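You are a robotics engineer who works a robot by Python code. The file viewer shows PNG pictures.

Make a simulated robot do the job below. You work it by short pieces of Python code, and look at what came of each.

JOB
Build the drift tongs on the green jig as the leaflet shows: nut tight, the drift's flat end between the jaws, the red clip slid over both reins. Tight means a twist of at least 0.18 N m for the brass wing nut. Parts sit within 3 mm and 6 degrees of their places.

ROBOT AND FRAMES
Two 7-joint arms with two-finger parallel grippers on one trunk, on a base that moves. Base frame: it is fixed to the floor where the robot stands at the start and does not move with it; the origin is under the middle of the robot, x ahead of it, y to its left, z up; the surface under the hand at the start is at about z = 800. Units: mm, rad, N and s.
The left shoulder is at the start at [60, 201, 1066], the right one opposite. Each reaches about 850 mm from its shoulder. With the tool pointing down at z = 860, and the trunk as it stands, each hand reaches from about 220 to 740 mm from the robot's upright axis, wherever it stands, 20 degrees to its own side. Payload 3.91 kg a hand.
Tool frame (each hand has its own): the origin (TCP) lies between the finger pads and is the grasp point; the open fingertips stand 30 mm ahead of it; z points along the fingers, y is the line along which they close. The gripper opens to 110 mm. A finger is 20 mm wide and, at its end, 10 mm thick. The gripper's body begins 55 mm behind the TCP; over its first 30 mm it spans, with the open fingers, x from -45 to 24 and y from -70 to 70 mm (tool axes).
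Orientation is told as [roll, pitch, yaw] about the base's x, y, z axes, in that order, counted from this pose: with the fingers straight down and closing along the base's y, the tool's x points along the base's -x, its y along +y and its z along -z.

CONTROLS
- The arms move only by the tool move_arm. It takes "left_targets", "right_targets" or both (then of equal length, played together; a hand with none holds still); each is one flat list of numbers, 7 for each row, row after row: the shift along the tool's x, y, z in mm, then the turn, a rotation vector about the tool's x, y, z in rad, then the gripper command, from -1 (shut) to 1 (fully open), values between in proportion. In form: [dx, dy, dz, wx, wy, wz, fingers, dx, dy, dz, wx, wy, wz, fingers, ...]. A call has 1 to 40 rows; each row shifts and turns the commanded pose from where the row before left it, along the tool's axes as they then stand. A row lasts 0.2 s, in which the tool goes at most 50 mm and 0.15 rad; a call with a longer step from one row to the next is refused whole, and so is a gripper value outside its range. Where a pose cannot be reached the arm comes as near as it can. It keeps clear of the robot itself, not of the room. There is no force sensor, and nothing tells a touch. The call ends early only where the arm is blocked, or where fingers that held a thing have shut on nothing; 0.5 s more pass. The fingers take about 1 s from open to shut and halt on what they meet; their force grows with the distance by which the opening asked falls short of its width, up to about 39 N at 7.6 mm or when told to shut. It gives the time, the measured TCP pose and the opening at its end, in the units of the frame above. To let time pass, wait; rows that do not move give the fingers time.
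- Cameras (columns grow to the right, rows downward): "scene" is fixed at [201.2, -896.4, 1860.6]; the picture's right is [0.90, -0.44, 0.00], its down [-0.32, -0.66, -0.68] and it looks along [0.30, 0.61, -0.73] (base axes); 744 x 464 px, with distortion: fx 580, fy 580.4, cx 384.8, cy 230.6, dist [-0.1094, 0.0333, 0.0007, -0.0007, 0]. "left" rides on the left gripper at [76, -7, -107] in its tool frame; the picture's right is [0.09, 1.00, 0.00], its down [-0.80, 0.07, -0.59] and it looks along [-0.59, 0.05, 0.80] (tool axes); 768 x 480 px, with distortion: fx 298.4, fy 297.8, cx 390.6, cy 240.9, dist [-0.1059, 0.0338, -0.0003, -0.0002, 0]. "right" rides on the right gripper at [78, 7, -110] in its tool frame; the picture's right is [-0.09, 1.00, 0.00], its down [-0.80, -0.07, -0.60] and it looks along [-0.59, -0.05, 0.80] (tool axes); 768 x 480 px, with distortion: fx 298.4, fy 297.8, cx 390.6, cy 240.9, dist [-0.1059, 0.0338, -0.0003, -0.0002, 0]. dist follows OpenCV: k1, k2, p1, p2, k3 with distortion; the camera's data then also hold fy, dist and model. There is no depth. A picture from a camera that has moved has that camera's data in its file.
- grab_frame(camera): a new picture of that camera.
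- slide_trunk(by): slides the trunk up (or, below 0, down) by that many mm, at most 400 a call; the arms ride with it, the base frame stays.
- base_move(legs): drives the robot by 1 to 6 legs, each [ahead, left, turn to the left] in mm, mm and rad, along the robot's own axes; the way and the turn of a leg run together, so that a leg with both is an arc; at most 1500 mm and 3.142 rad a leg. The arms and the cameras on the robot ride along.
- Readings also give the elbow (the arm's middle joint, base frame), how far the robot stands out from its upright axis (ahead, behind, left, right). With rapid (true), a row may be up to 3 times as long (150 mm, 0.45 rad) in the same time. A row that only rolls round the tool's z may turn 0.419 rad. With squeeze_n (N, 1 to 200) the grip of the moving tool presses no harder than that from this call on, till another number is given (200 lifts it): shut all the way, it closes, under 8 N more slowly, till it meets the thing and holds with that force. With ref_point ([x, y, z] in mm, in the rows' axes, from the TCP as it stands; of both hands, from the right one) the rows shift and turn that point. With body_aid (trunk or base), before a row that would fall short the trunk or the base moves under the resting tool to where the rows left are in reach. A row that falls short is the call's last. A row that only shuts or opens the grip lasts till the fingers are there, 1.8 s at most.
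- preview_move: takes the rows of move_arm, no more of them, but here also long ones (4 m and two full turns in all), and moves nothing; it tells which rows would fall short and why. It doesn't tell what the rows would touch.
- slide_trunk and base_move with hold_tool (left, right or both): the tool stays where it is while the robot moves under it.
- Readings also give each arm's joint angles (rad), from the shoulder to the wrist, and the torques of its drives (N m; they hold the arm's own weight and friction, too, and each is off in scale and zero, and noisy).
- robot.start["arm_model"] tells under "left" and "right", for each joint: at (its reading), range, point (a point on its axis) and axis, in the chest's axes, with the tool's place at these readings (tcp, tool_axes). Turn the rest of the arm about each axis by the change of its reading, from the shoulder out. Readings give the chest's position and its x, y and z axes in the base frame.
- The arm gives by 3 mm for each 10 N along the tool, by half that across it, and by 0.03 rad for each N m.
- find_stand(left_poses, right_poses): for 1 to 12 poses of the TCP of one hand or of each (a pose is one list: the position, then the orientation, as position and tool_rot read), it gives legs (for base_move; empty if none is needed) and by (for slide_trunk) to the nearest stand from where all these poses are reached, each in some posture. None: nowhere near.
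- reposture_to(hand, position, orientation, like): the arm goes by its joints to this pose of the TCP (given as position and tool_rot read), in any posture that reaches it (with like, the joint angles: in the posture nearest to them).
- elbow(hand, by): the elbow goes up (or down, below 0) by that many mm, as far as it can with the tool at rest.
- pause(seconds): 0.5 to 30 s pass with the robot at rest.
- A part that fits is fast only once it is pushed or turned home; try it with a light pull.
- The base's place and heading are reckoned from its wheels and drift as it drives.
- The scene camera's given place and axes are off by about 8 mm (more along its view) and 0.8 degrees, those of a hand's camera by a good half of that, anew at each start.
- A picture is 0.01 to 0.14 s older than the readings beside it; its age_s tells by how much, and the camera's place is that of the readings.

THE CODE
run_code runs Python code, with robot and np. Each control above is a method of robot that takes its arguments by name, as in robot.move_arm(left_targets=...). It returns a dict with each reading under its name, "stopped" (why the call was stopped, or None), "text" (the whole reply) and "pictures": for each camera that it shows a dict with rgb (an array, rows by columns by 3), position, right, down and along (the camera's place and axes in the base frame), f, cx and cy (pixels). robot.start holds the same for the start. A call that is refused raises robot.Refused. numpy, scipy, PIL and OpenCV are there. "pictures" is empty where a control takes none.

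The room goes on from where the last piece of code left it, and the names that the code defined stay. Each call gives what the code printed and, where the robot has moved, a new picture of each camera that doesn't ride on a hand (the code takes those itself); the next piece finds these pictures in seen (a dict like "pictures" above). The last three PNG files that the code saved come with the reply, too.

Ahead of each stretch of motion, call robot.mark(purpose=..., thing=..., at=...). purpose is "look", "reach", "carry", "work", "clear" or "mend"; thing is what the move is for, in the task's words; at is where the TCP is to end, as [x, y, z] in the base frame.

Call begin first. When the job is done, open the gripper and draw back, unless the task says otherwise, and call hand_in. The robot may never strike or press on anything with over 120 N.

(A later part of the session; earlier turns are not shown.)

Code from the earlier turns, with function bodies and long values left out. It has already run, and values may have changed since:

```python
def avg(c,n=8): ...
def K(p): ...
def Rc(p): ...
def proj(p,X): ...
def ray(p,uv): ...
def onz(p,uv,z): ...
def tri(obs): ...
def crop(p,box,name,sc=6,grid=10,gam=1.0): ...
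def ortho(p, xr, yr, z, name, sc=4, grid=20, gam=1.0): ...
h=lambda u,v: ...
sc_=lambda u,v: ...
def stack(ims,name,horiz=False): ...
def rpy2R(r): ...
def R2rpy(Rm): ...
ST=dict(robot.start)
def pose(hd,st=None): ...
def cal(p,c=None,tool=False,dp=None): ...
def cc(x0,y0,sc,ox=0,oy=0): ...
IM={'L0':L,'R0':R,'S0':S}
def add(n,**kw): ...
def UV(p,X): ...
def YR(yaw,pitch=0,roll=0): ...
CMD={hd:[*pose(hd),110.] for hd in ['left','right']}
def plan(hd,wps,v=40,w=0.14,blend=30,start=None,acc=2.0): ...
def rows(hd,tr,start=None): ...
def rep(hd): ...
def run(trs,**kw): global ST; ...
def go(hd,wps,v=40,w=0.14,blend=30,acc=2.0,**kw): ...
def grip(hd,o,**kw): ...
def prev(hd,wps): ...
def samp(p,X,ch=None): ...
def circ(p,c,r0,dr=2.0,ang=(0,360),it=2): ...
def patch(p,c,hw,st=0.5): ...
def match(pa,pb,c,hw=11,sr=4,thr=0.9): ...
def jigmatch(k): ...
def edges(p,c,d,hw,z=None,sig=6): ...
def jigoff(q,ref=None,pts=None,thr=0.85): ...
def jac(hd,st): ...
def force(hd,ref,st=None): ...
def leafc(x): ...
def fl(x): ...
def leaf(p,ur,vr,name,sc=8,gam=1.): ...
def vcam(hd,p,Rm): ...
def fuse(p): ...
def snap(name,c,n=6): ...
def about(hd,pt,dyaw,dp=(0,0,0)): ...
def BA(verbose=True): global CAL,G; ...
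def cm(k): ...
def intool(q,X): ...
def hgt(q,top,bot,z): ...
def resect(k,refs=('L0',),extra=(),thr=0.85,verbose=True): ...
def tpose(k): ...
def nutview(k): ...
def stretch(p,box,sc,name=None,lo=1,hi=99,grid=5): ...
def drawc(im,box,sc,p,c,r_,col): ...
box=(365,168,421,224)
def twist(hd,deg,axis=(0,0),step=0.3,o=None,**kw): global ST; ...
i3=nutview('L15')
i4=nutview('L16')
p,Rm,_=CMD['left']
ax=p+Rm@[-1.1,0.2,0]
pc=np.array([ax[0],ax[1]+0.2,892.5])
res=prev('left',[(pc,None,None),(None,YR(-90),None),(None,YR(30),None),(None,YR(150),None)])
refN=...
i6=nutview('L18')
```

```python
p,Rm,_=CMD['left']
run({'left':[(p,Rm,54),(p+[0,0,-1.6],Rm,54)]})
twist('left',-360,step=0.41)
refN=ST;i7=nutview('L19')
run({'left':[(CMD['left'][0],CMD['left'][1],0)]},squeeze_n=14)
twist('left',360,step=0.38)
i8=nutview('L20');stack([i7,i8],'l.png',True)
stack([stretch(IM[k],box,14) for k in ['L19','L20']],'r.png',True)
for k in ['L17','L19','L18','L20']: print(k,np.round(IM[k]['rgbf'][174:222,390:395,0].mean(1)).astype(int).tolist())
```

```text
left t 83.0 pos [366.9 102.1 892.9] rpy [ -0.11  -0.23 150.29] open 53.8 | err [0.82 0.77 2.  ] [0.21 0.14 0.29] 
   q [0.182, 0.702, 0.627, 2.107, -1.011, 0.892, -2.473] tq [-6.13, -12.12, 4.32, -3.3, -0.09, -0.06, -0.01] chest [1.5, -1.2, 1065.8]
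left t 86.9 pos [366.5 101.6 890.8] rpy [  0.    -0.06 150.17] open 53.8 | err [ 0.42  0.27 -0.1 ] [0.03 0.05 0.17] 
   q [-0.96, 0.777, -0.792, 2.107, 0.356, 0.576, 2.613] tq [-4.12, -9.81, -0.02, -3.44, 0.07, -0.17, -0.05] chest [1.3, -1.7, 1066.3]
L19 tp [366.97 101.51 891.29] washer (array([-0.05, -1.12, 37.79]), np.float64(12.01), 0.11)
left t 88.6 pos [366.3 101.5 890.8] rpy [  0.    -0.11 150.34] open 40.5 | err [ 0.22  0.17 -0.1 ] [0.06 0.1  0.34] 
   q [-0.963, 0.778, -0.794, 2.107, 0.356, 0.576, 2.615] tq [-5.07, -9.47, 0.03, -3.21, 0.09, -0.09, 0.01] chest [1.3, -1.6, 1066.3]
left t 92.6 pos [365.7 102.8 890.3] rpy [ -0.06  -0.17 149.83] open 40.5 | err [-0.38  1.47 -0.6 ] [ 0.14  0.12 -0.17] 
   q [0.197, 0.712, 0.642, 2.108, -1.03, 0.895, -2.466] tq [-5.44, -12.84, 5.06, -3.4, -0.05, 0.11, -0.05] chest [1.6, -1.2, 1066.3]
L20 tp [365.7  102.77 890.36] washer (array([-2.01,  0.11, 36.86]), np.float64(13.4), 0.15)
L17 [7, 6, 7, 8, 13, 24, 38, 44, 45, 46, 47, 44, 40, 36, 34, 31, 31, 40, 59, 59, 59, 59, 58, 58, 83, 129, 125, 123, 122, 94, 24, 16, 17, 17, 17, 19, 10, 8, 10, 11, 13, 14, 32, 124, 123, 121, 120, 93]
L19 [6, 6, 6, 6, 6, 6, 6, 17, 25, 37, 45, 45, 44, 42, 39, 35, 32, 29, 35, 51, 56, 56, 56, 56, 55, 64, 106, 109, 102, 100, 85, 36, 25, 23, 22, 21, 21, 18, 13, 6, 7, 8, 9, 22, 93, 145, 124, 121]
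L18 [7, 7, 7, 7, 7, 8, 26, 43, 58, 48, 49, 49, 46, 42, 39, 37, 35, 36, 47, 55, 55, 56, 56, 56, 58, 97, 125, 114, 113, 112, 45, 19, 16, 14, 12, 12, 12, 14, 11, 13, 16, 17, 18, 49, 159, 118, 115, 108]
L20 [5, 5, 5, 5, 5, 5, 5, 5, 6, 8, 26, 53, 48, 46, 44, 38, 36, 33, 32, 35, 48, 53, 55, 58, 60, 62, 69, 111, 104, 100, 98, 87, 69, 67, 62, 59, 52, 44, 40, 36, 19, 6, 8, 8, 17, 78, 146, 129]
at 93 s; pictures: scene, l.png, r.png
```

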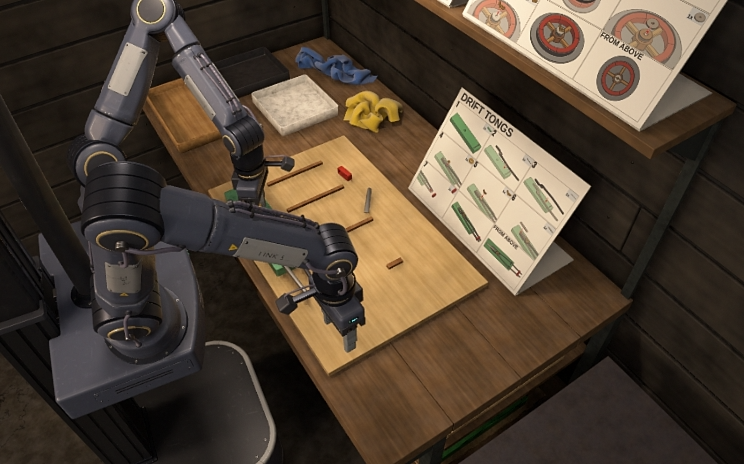

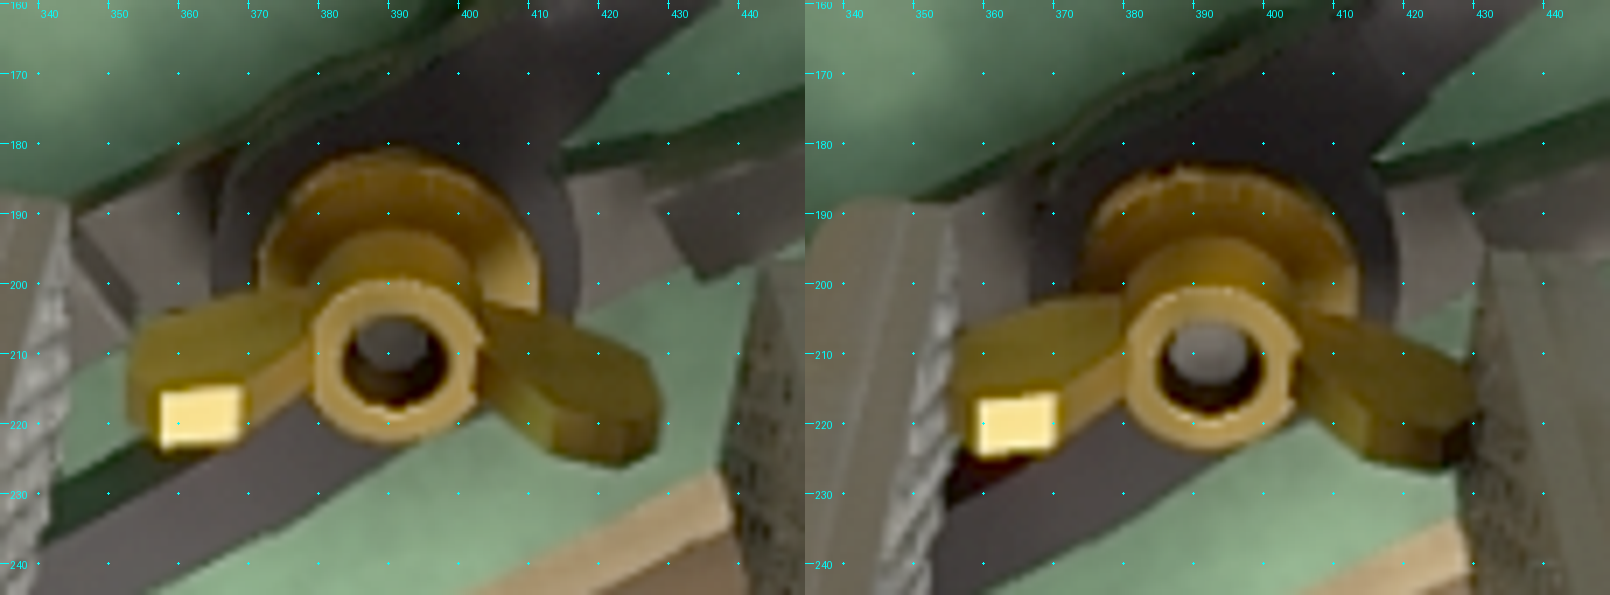

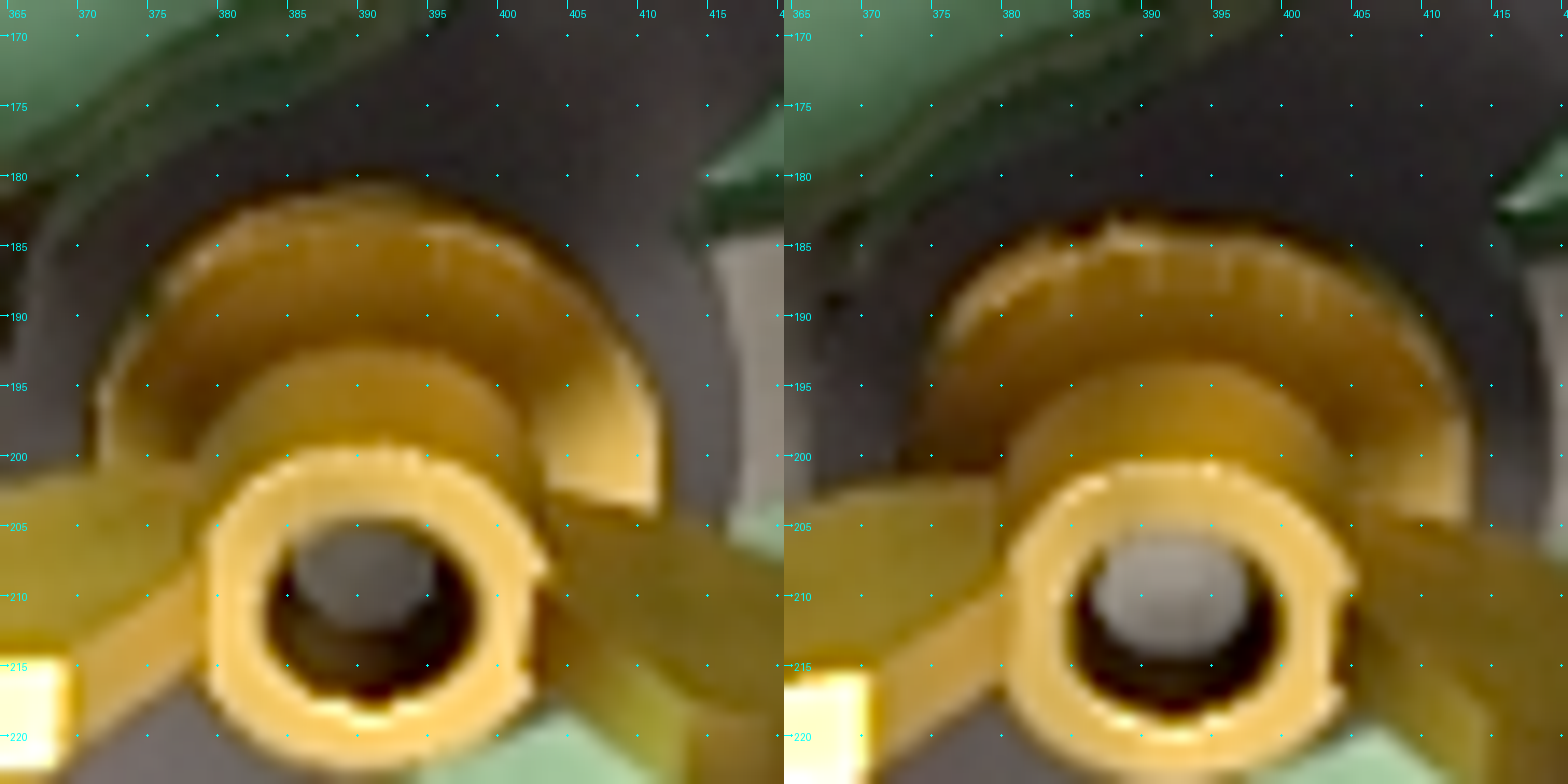

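```python
p,Rm,_=CMD['left']
run({'left':[(p,Rm,54),(p+[0,0,-1.3],Rm,54)]})
twist('left',-360,step=0.41)
refN=ST;i9=nutview('L21')
run({'left':[(CMD['left'][0],CMD['left'][1],38)]},squeeze_n=9)
twist('left',360,step=0.36)
i10=nutview('L22');stack([i9,i10],'l.png',True)
box=(365,170,421,228)
stack([stretch(IM[k],box,14) for k in ['L21','L22']],'r.png',True)
for k in ['L21','L22']: print(k,np.round(IM[k]['rgbf'][174:226,390:395,0].mean(1)).astype(int).tolist())
```

```text
left t 93.7 pos [367.3 103.8 888.9] rpy [ -0.06  -0.17 149.83] open 53.7 | err [ 1.22  2.47 -0.7 ] [ 0.14  0.12 -0.17] 
   q [0.197, 0.716, 0.641, 2.107, -1.031, 0.895, -2.466] tq [-6.15, -12.39, 4.52, -2.43, -0.06, -0.15, 0.01] chest [1.5, -1.2, 1066.3]
left t 97.5 pos [366.4 101.3 890.4] rpy [  0.     0.   150.29] open 53.7 | err [ 0.32 -0.03  0.8 ] [0.   0.   0.29] 
   q [-0.949, 0.775, -0.777, 2.11, 0.342, 0.564, 2.628] tq [-5.07, -9.89, 0.13, -3.61, 0.01, -0.04, -0.02] chest [1.3, -1.8, 1066.3]
L21 tp [366.38 101.11 889.75] washer (array([-1.33, -1.22, 36.25]), np.float64(13.0), 0.07)
left t 98.6 pos [366.2 101.7 890.5] rpy [ -0.17  -0.29 150.06] open 40.7 | err [0.12 0.37 0.9 ] [0.29 0.16 0.06] 
   q [-0.951, 0.777, -0.778, 2.108, 0.339, 0.569, 2.628] tq [-5.63, -9.73, -0.23, -3.88, -0.01, 0.07, -0.01] chest [1.4, -1.6, 1066.2]
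left t 103.5 pos [366.6 101.  890.8] rpy [ -0.29  -0.17 149.94] open 40.7 | err [ 0.52 -0.33  1.2 ] [ 0.33  0.01 -0.06] 
   q [0.197, 0.721, 0.653, 2.107, -1.037, 0.906, -2.454] tq [-6.66, -12.82, 5.66, -3.5, 0.08, -0.31, 0.06] chest [1.6, -1.1, 1066.2]
L22 tp [366.57 100.53 890.55] washer (array([-1.85, -0.36, 37.05]), np.float64(12.72), 0.1)
L21 [6, 7, 6, 6, 6, 6, 6, 6, 7, 11, 43, 72, 49, 47, 46, 44, 41, 38, 36, 36, 51, 58, 61, 63, 65, 66, 69, 113, 103, 97, 95, 90, 79, 72, 67, 63, 57, 50, 45, 39, 22, 5, 4, 5, 17, 80, 153, 126, 125, 111, 44, 34]
L22 [7, 6, 7, 7, 7, 7, 7, 7, 8, 11, 17, 38, 50, 48, 49, 47, 45, 42, 43, 46, 49, 50, 52, 54, 55, 72, 109, 106, 100, 98, 80, 48, 83, 81, 77, 77, 73, 72, 72, 74, 46, 10, 3, 18, 88, 133, 119, 117, 93, 45, 30, 28]
at 104 s; pictures: scene, l.png, r.png
```

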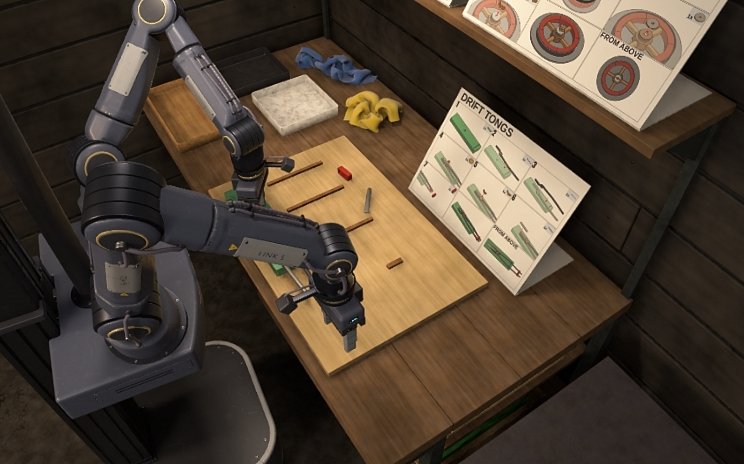

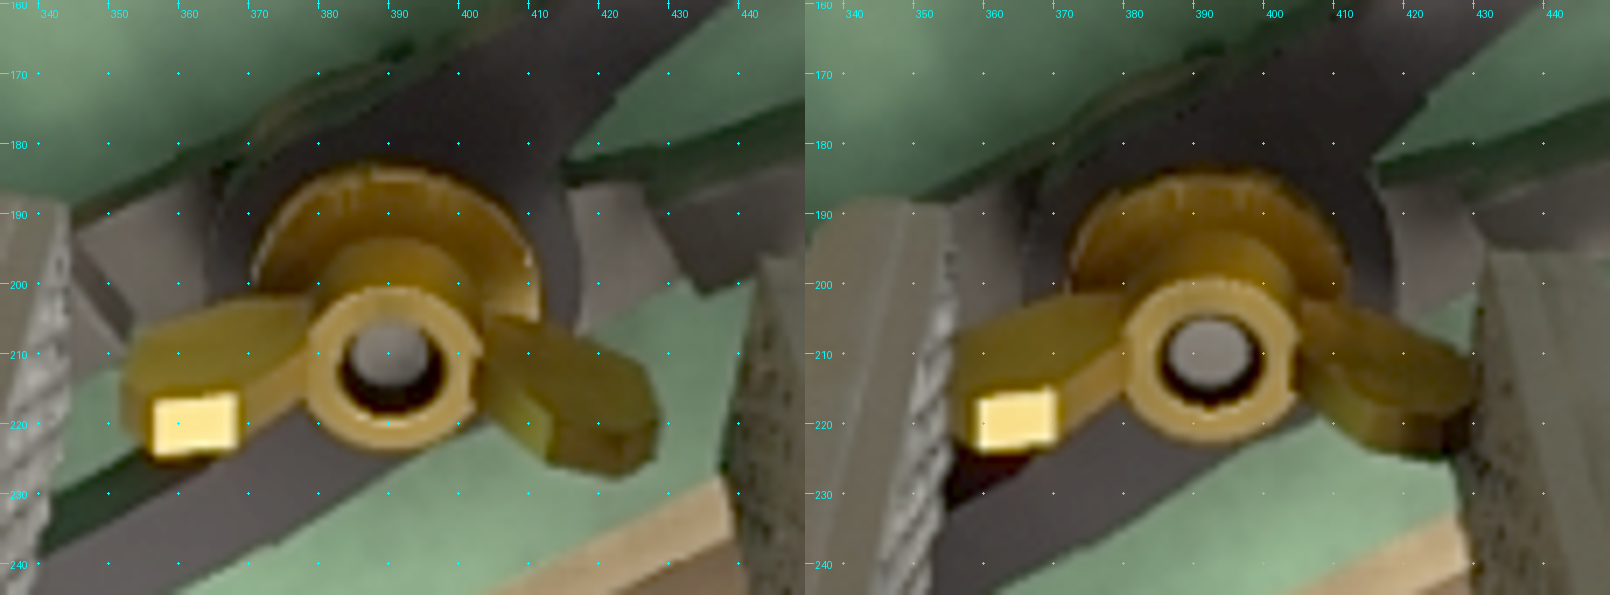

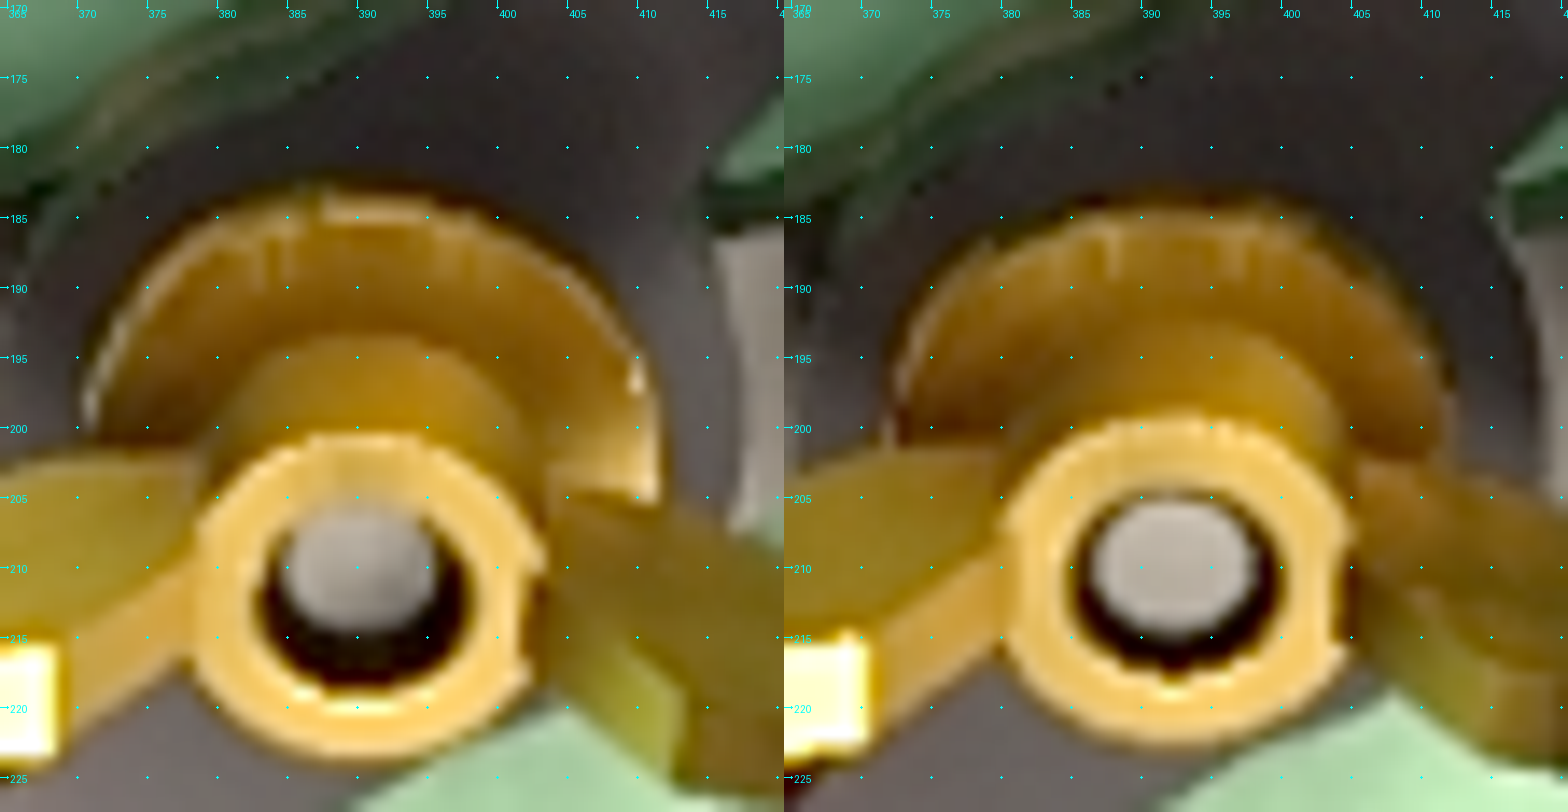

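```python
res=prev('left',[(None,YR(120),None)])
if 'every row' in res['text']:
    twist('left',30,step=0.15)
    i11=nutview('L23');stack([i10,i11],'l.png',True)
```

```text
every row is in reach
left t 104.9 pos [366.  101.4 890.5] rpy [  0.06   0.06 120.09] open 40.7 | err [-0.08  0.07  0.9 ] [-0.08  0.02  0.09] 
   q [0.265, 0.75, 0.733, 2.112, -1.086, 0.946, -2.943] tq [-5.63, -13.53, 5.57, -2.41, -0.06, -0.09, -0.1] chest [1.6, -1.2, 1066.2]
L23 tp [365.62 100.78 889.77] washer (array([-0.99, -0.94, 36.27]), np.float64(12.52), 0.11)
at 105 s; pictures: scene, l.png
```

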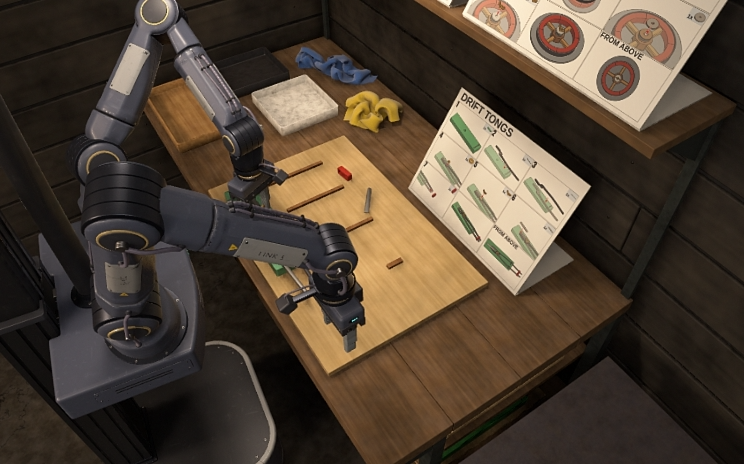

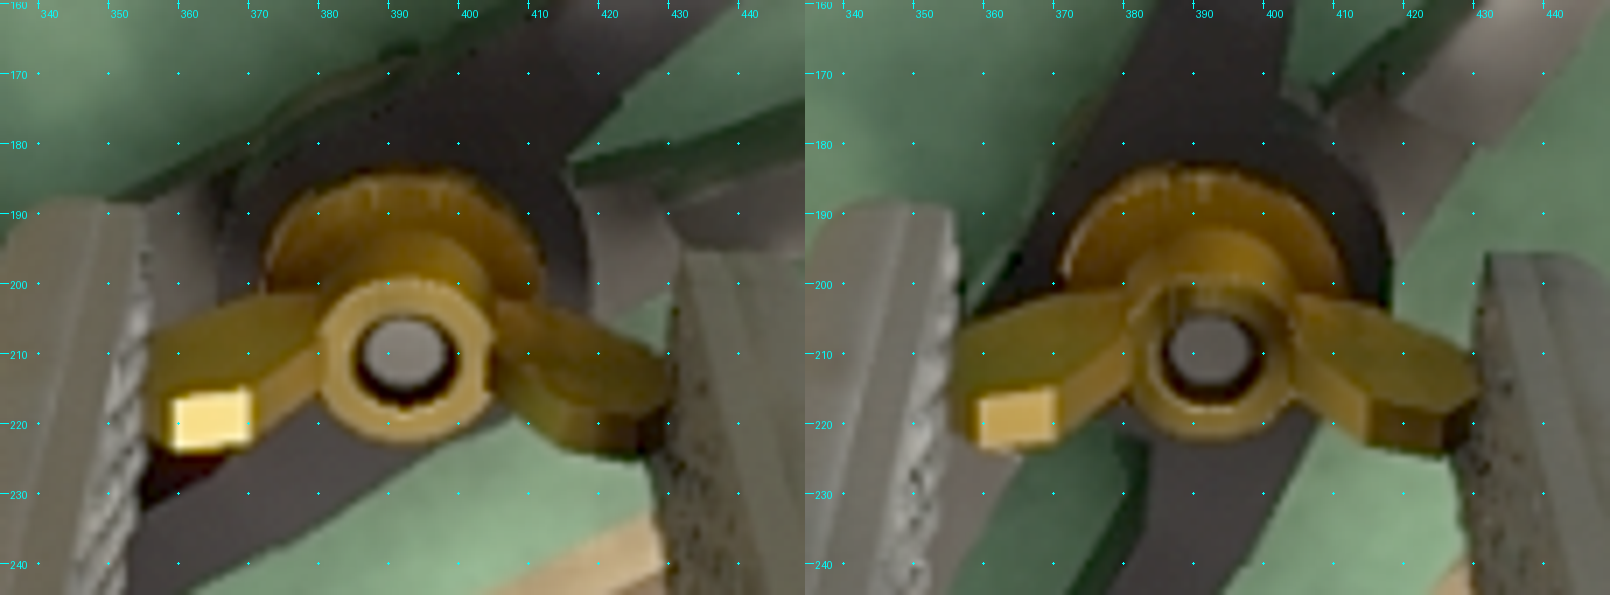

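```python
p,Rm,_=CMD['left']
run({'left':[(p,Rm,54),(p+[0,0,-0.8],Rm,54)]})
twist('left',-360,step=0.41)
refN=ST;i9=nutview('L24')
run({'left':[(CMD['left'][0],CMD['left'][1],37.5)]},squeeze_n=11)
twist('left',100,step=0.25)
i10=nutview('L25');stack([i9,i10],'l.png',True)
crop(cal(IM['L25']),(0,0,768,300),'r.png',2,50,0.7)
```

```text
left t 106.0 pos [366.  101.7 890.4] rpy [  0.06   0.06 120.03] open 53.7 | err [-0.08  0.37  1.6 ] [-0.08  0.02  0.03] 
   q [0.267, 0.752, 0.733, 2.112, -1.086, 0.946, -2.944] tq [-5.58, -12.65, 4.74, -2.6, -0.08, -0.13, -0.02] chest [1.5, -1.2, 1066.2]
left t 110.4 pos [365.  102.9 888.7] rpy [  0.11   0.06 119.92] open 53.7 | err [-1.08  1.57 -0.1 ] [-0.11  0.07 -0.08] 
   q [-0.841, 0.714, -0.637, 2.112, 0.136, 0.538, 2.281] tq [-4.96, -9.66, 0.72, -3.31, 0.05, -0.13, -0.08] chest [1.4, -1.6, 1066.4]
L24 tp [365.16 102.02 888.92] washer (array([-0.87, -0.81, 35.42]), np.float64(12.83), 0.09)
left t 112.0 pos [364.9 102.2 888.9] rpy [  0.17  -0.06 119.92] open 40.8 | err [-1.18  0.87  0.1 ] [-0.04  0.18 -0.08] 
   q [-0.845, 0.714, -0.639, 2.11, 0.136, 0.543, 2.283] tq [-5.59, -9.53, 0.82, -3.44, -0.02, -0.24, 0.01] chest [1.3, -1.6, 1066.4]
left t 113.5 pos [364.7 102.7 888.3] rpy [ 0.06  0.06 40.05] open 37.6 | err [-1.38  1.37 -0.5 ] [ 0.02  0.08 20.05] 
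   q [-0.585, 0.632, -0.311, 2.112, -0.29, 0.552, 1.276] tq [-4.81, -11.12, 1.94, -3.64, -0.06, 0.01, 0.0] chest [1.4, -1.4, 1066.4]
STOPPED time: 113.5
left_position: [364.7, 102.7, 888.3]
left_tool_rot: [0.001, 0.001, 0.699]
left_opening: 37.6
left_joint angles: [-0.585, 0.632, -0.311, 2.112, -0.29, 0.552, 1.276]
left_joint torques: [-4.81, -11.12, 1.94, -3.64, -0.06, 0.01, 0.0]
left_elbow: [226.6, 192.4, 1360.3]
right_position: [389.2, -350.5, 979.5]
right_tool_rot: [0.002, -0.004, 0.14]
right_opening: 61.2
right_joint angles: [0.175, 0.23, -0.138, 1.902, -0.375, 0.932, -0.236]
right_joint torques: [-2.53, -7.99, 1.51, -4.16, -0.06, 0.01, -0.14]
right_elbow: [138.1, -328.2, 1372.3]
left joints allow a turn about the tool's z of: [5.061, -2.967]
trunk travel left (down, up): [-510.0, 80.0]
robot x, y, heading: [1.7, 3.4, -0.004]
stands out: [435.0, 287.0, 297.0, 409.0]
chest position: [1.4, -1.4, 1066.4]
chest axes: [[1.0, 0.0, -0.0016], [0.0, 1.0, 0.0005], [0.0016, -0.0005, 1.0]]
stopped in row 7 (left hand): the held thing left the tool; the commanded pose is now the measured one
L25 tp [364.76 102.67 888.52] washer (array([ 0.61, -0.34, 35.02]), np.float64(10.76), 0.11)
at 114 s; pictures: scene, l.png, r.png
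```

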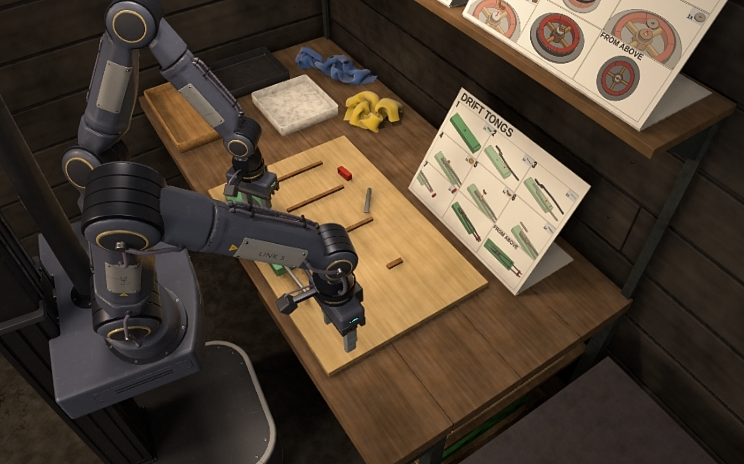

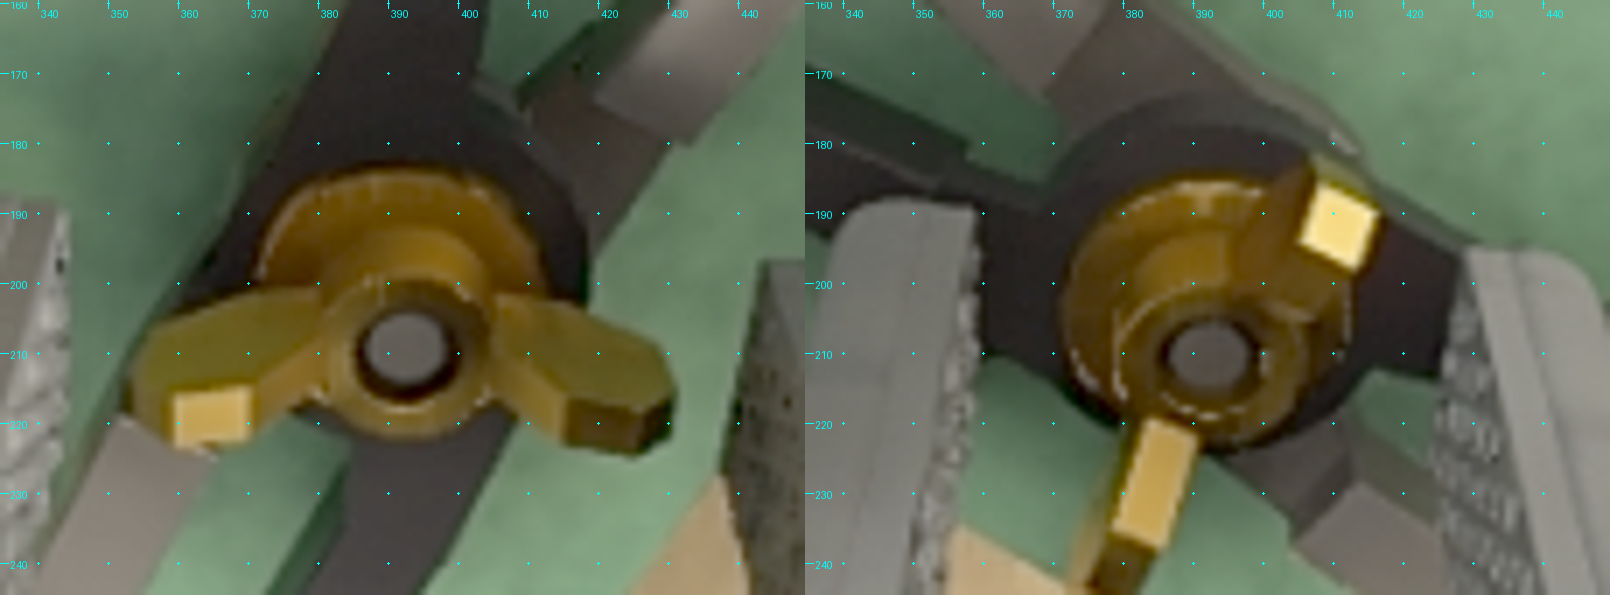

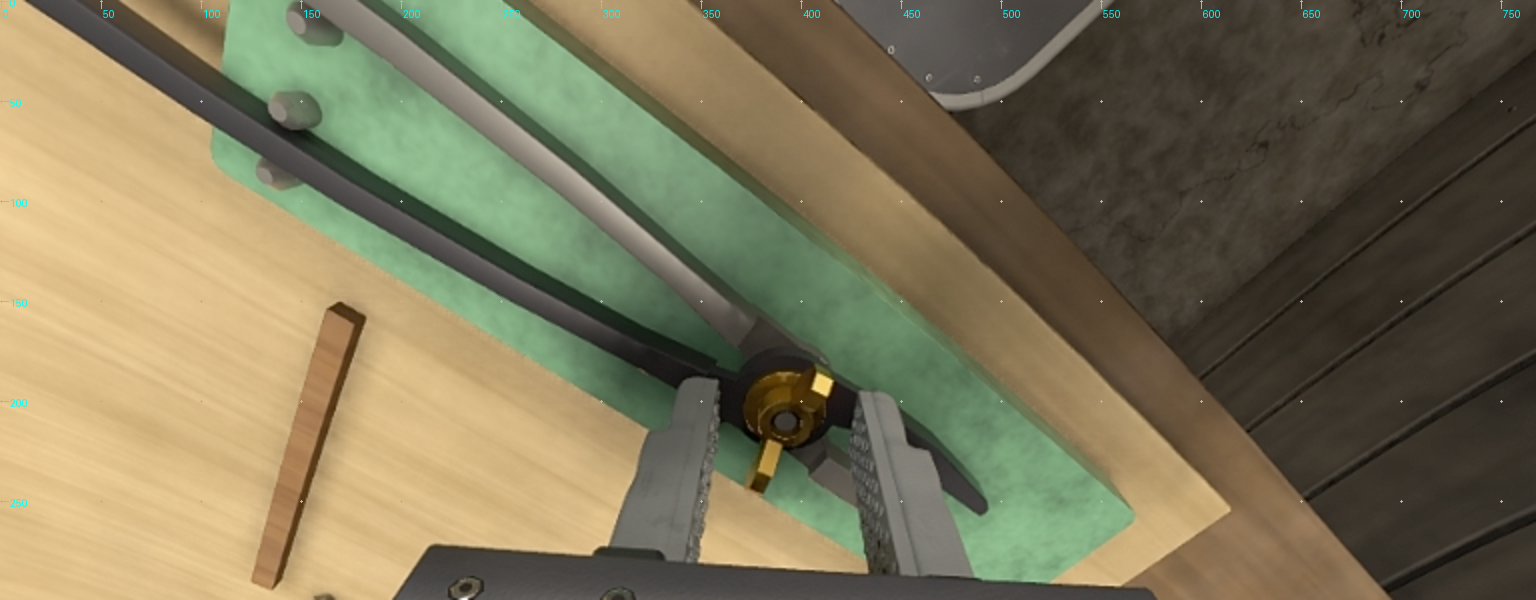

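```python
CMD['left']=[IM['L25']['tp'].copy(),pose('left')[1],37.5]
def nutpose(k,hub,wa,wb):
    T=cal(IM[k],tool=True);z=IM[k]['tp'][2]-861.5
    A,B,H=onz(T,wa,z-9.8),onz(T,wb,z-9.8),onz(T,hub,z);d=IM[k]['tR']@(B-A)
    print(k,'hub',H,'wings mid',(A+B)/2,'len',np.linalg.norm(d).round(1),'heading',np.degrees(np.arctan2(d[1],d[0]))%180)
c0=cc(335,160,7);c1=cc(335,160,7,805)
nutpose('L24',c0(404,358),c0(213,420),c0(604,427));nutpose('L25',c1(1209,363),c1(1157,481),c1(1338,227))
q=resect('L25',refs=('L0','R17'));q=resect('L15',refs=('L0','R17'))
ortho(cm('L25'),(330,430),(-70,200),851,'l.png',6,10,0.6)
```

```text
L24 hub [-0.44 -0.08 27.42] wings mid [-0.42  0.24 17.62] len 29.6 heading 33.732943692242316
L25 hub [-0.66 -0.06 27.02] wings mid [ 5.63  1.91 17.22] len 25.4 heading 13.983799213636331
L25 19 dp [ 0.65 -2.13  0.69] [-0.03 -0.02  0.01] rms px 0.34
L15 29 dp [ 0.6  -1.27  0.19] [-0.01 -0.05 -0.09] rms px 0.39
at 114 s; pictures: l.png
```

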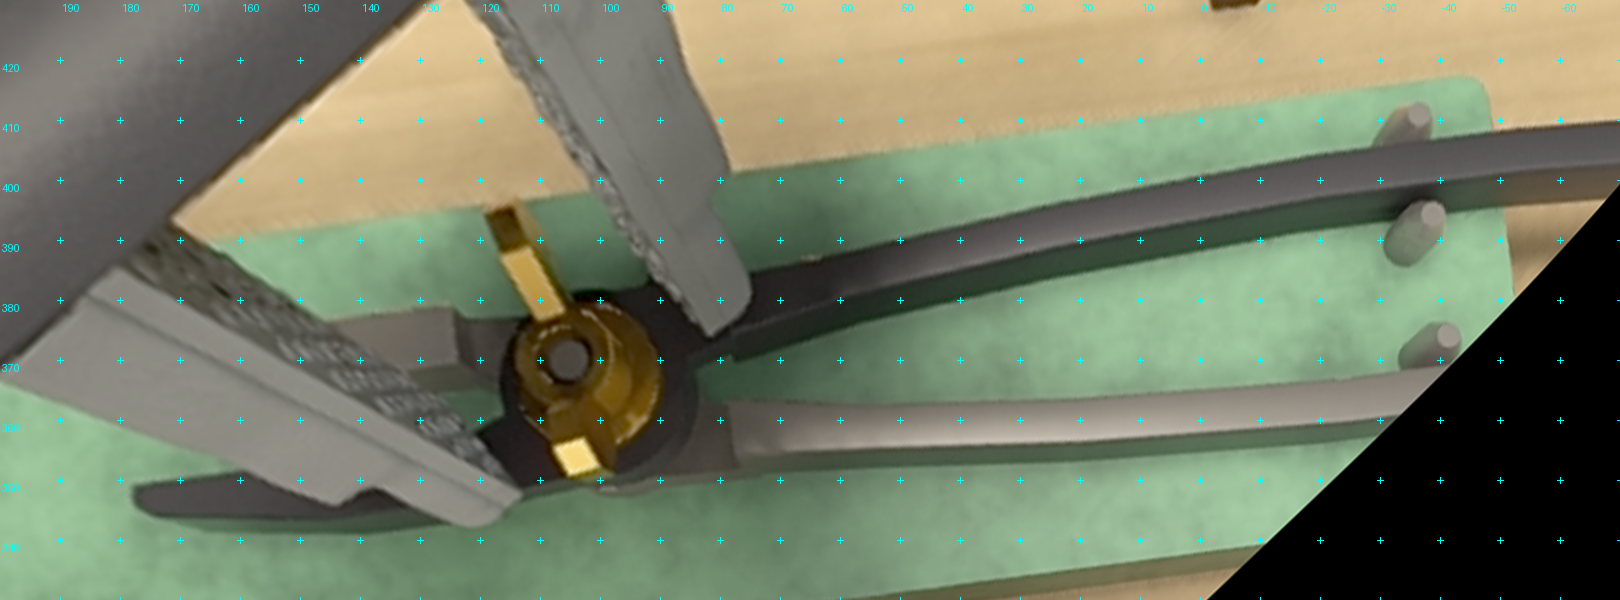

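```python
nutpose('L25',c1(1209,363),c1(1127,572),c1(1338,227))
robot.mark(purpose='work',thing='brass wing nut, tightened',at=[365.5,102.5,887])
p,Rm,_=CMD['left'];pc=p+Rm@[-0.6,0,0];pc[2]=886.3
go('left',[(pc,YR(3),28)],w=0.14,acc=1)
grip('left',0,squeeze_n=14)
i1=nutview('L26')
twist('left',12,step=0.05)
i2=nutview('L27');stack([crop(cal(IM[k]),(340,165,445,265),None,8,10,0.55) for k in ['L26','L27']],'l.png',True)
```

```text
L25 hub [-0.66 -0.06 27.02] wings mid [ 1.2   1.06 17.22] len 34.2 heading 17.950160691353545
left t 115.1 pos [366.5 102.6 885.9] rpy [-0.06 -0.29  2.64] open 28.3 | err [ 1.29 -0.45 -0.4 ] [-0.04 -0.29 -0.36] 
   q [-0.454, 0.618, -0.155, 2.114, -0.461, 0.571, 0.777] tq [-4.81, -11.54, 2.55, -3.02, -0.06, -0.13, -0.04] chest [1.5, -1.4, 1066.4]
left t 117.0 pos [366.5 102.5 886.3] rpy [0.17 0.   2.92] open 14.2 | err [ 1.29 -0.55  0.  ] [ 0.17  0.01 -0.08] 
   q [-0.456, 0.62, -0.155, 2.108, -0.456, 0.581, 0.778] tq [-4.72, -9.92, 2.42, -3.49, 0.07, 0.0, -0.07] chest [1.3, -1.4, 1066.4]
L26 tp [366.12 102.09 887.11] washer (array([ 1.54,  0.81, 33.61]), np.float64(10.7), 0.29)
left t 118.8 pos [365.3 102.2 886.2] rpy [ 0.23 -0.29 -8.88] open 13.4 | err [ 0.09 -0.85 -0.1 ] [ 0.18 -0.32  0.12] 
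   q [-0.417, 0.614, -0.108, 2.115, -0.51, 0.585, 0.62] tq [-5.09, -10.43, 2.61, -2.78, 0.0, -0.07, -0.12] chest [1.4, -1.4, 1066.4]
L27 tp [364.82 102.27 887.15] washer (array([-0.34,  1.8 , 33.65]), np.float64(11.27), 0.24)
at 119 s; pictures: scene, l.png
```

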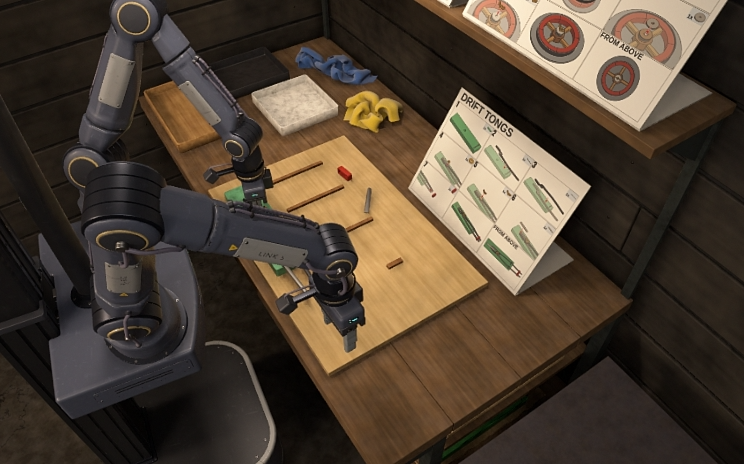

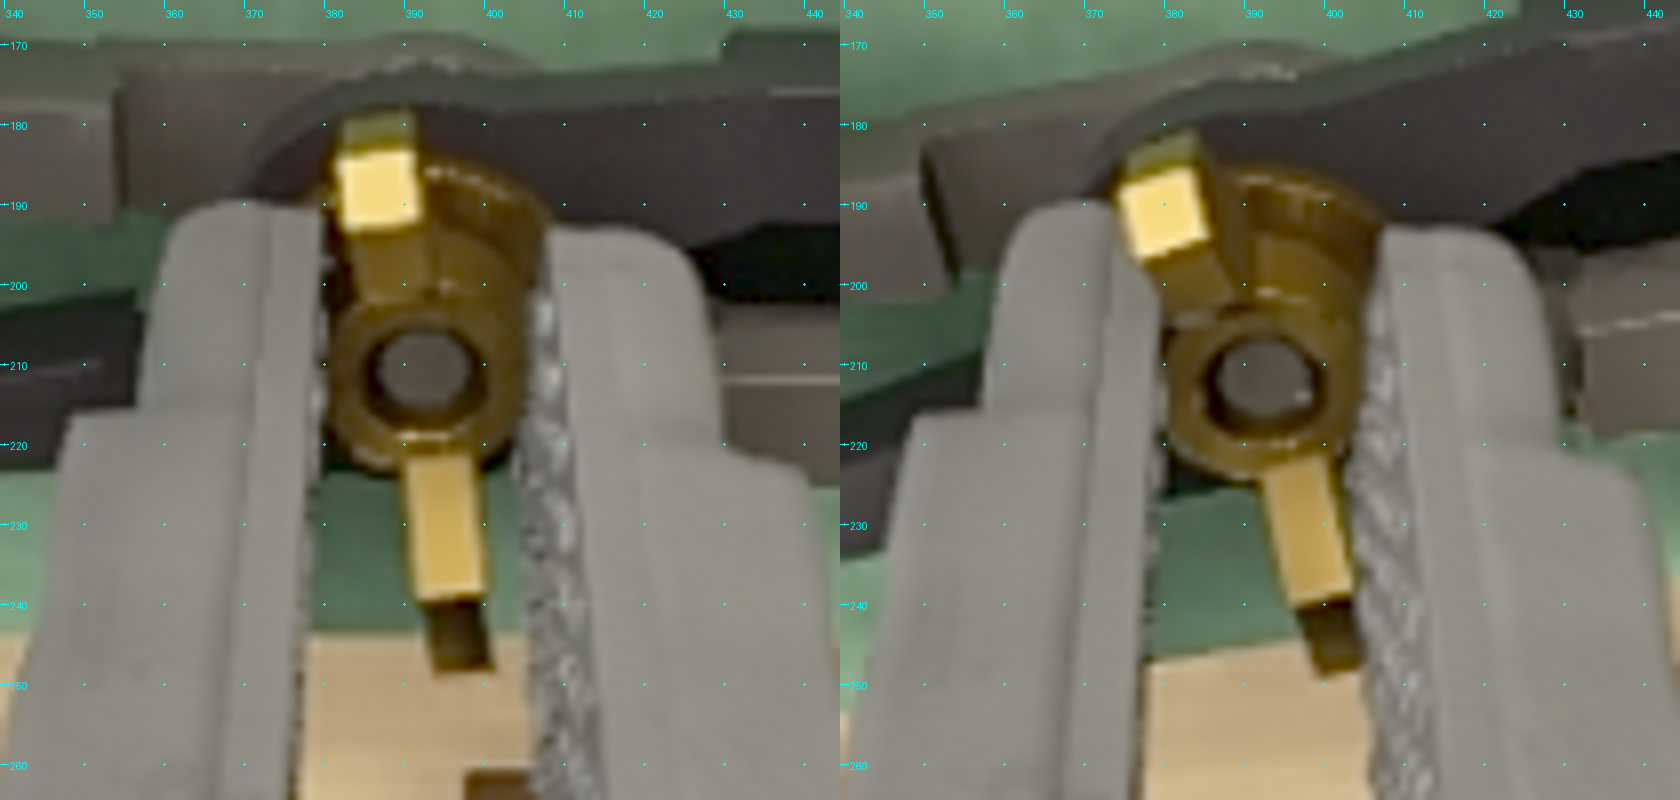

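```python
twist('left',5,step=0.03)
i3=nutview('L28');stack([crop(cal(IM[k]),(340,165,445,265),None,8,10,0.55) for k in ['L27','L28']],'l.png',True)
```

```text
left t 119.8 pos [365.8 102.1 886.1] rpy [  0.34  -0.23 -13.58] open 13.4 | err [ 0.59 -0.95 -0.2 ] [ 0.28 -0.3   0.42] 
   q [-0.4, 0.614, -0.087, 2.112, -0.525, 0.595, 0.552] tq [-5.06, -10.34, 2.67, -3.57, -0.26, -0.07, -0.2] chest [1.3, -1.4, 1066.4]
L28 tp [365.73 102.05 886.57] washer (array([ 1.3 ,  2.59, 33.07]), np.float64(10.17), 0.3)
at 120 s; pictures: scene, l.png
```

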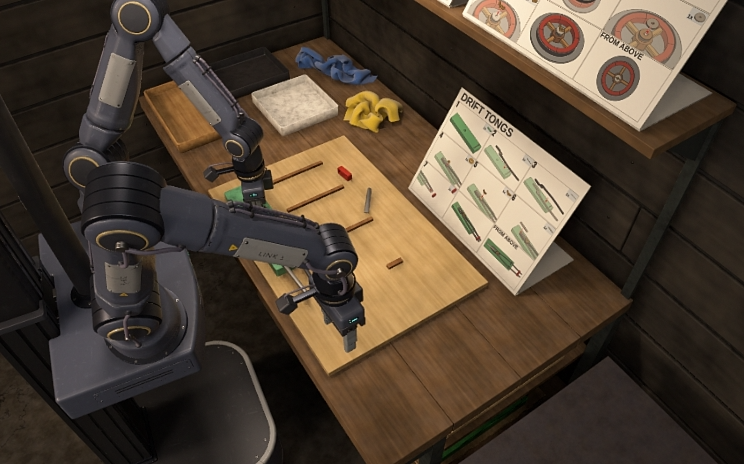

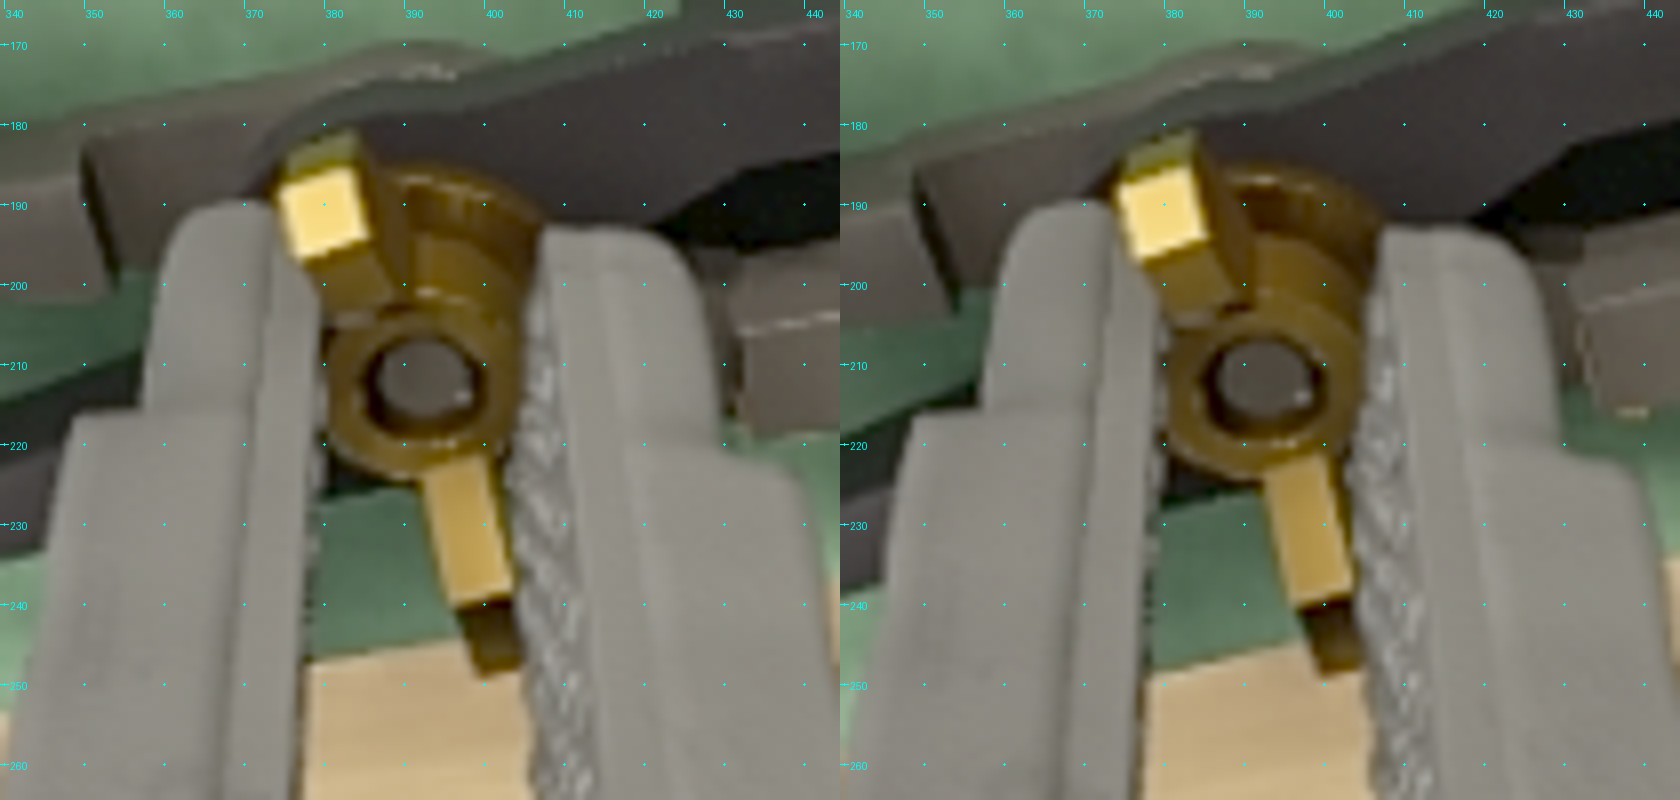

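```python
twist('left',8,step=0.04,squeeze_n=18)
i3=nutview('L29');stack([crop(cal(IM[k]),(340,165,445,265),None,8,10,0.55) for k in ['L28','L29']],'l.png',True)
q=resect('L29',refs=('L0','R17'));ortho(q,(330,440),(-120,200),851,'r.png',5,10,0.6)
```

```text
left t 120.9 pos [366.8 102.4 888.3] rpy [  0.     0.11 -21.26] open 13.3 | err [ 1.59 -0.65  2.  ] [0.04 0.11 0.74] 
   q [-0.367, 0.614, -0.051, 2.108, -0.55, 0.607, 0.435] tq [-4.69, -10.39, 2.88, -3.13, -0.3, 0.06, -0.25] chest [1.4, -1.4, 1066.4]
L29 tp [366.52 102.25 888.42] washer (array([-6.64,  0.47, 34.92]), np.float64(16.8), 0.31)
L29 25 dp [-0.59 -0.69 -0.89] [0.03 0.   0.  ] rms px 0.31
at 121 s; pictures: scene, l.png, r.png
```

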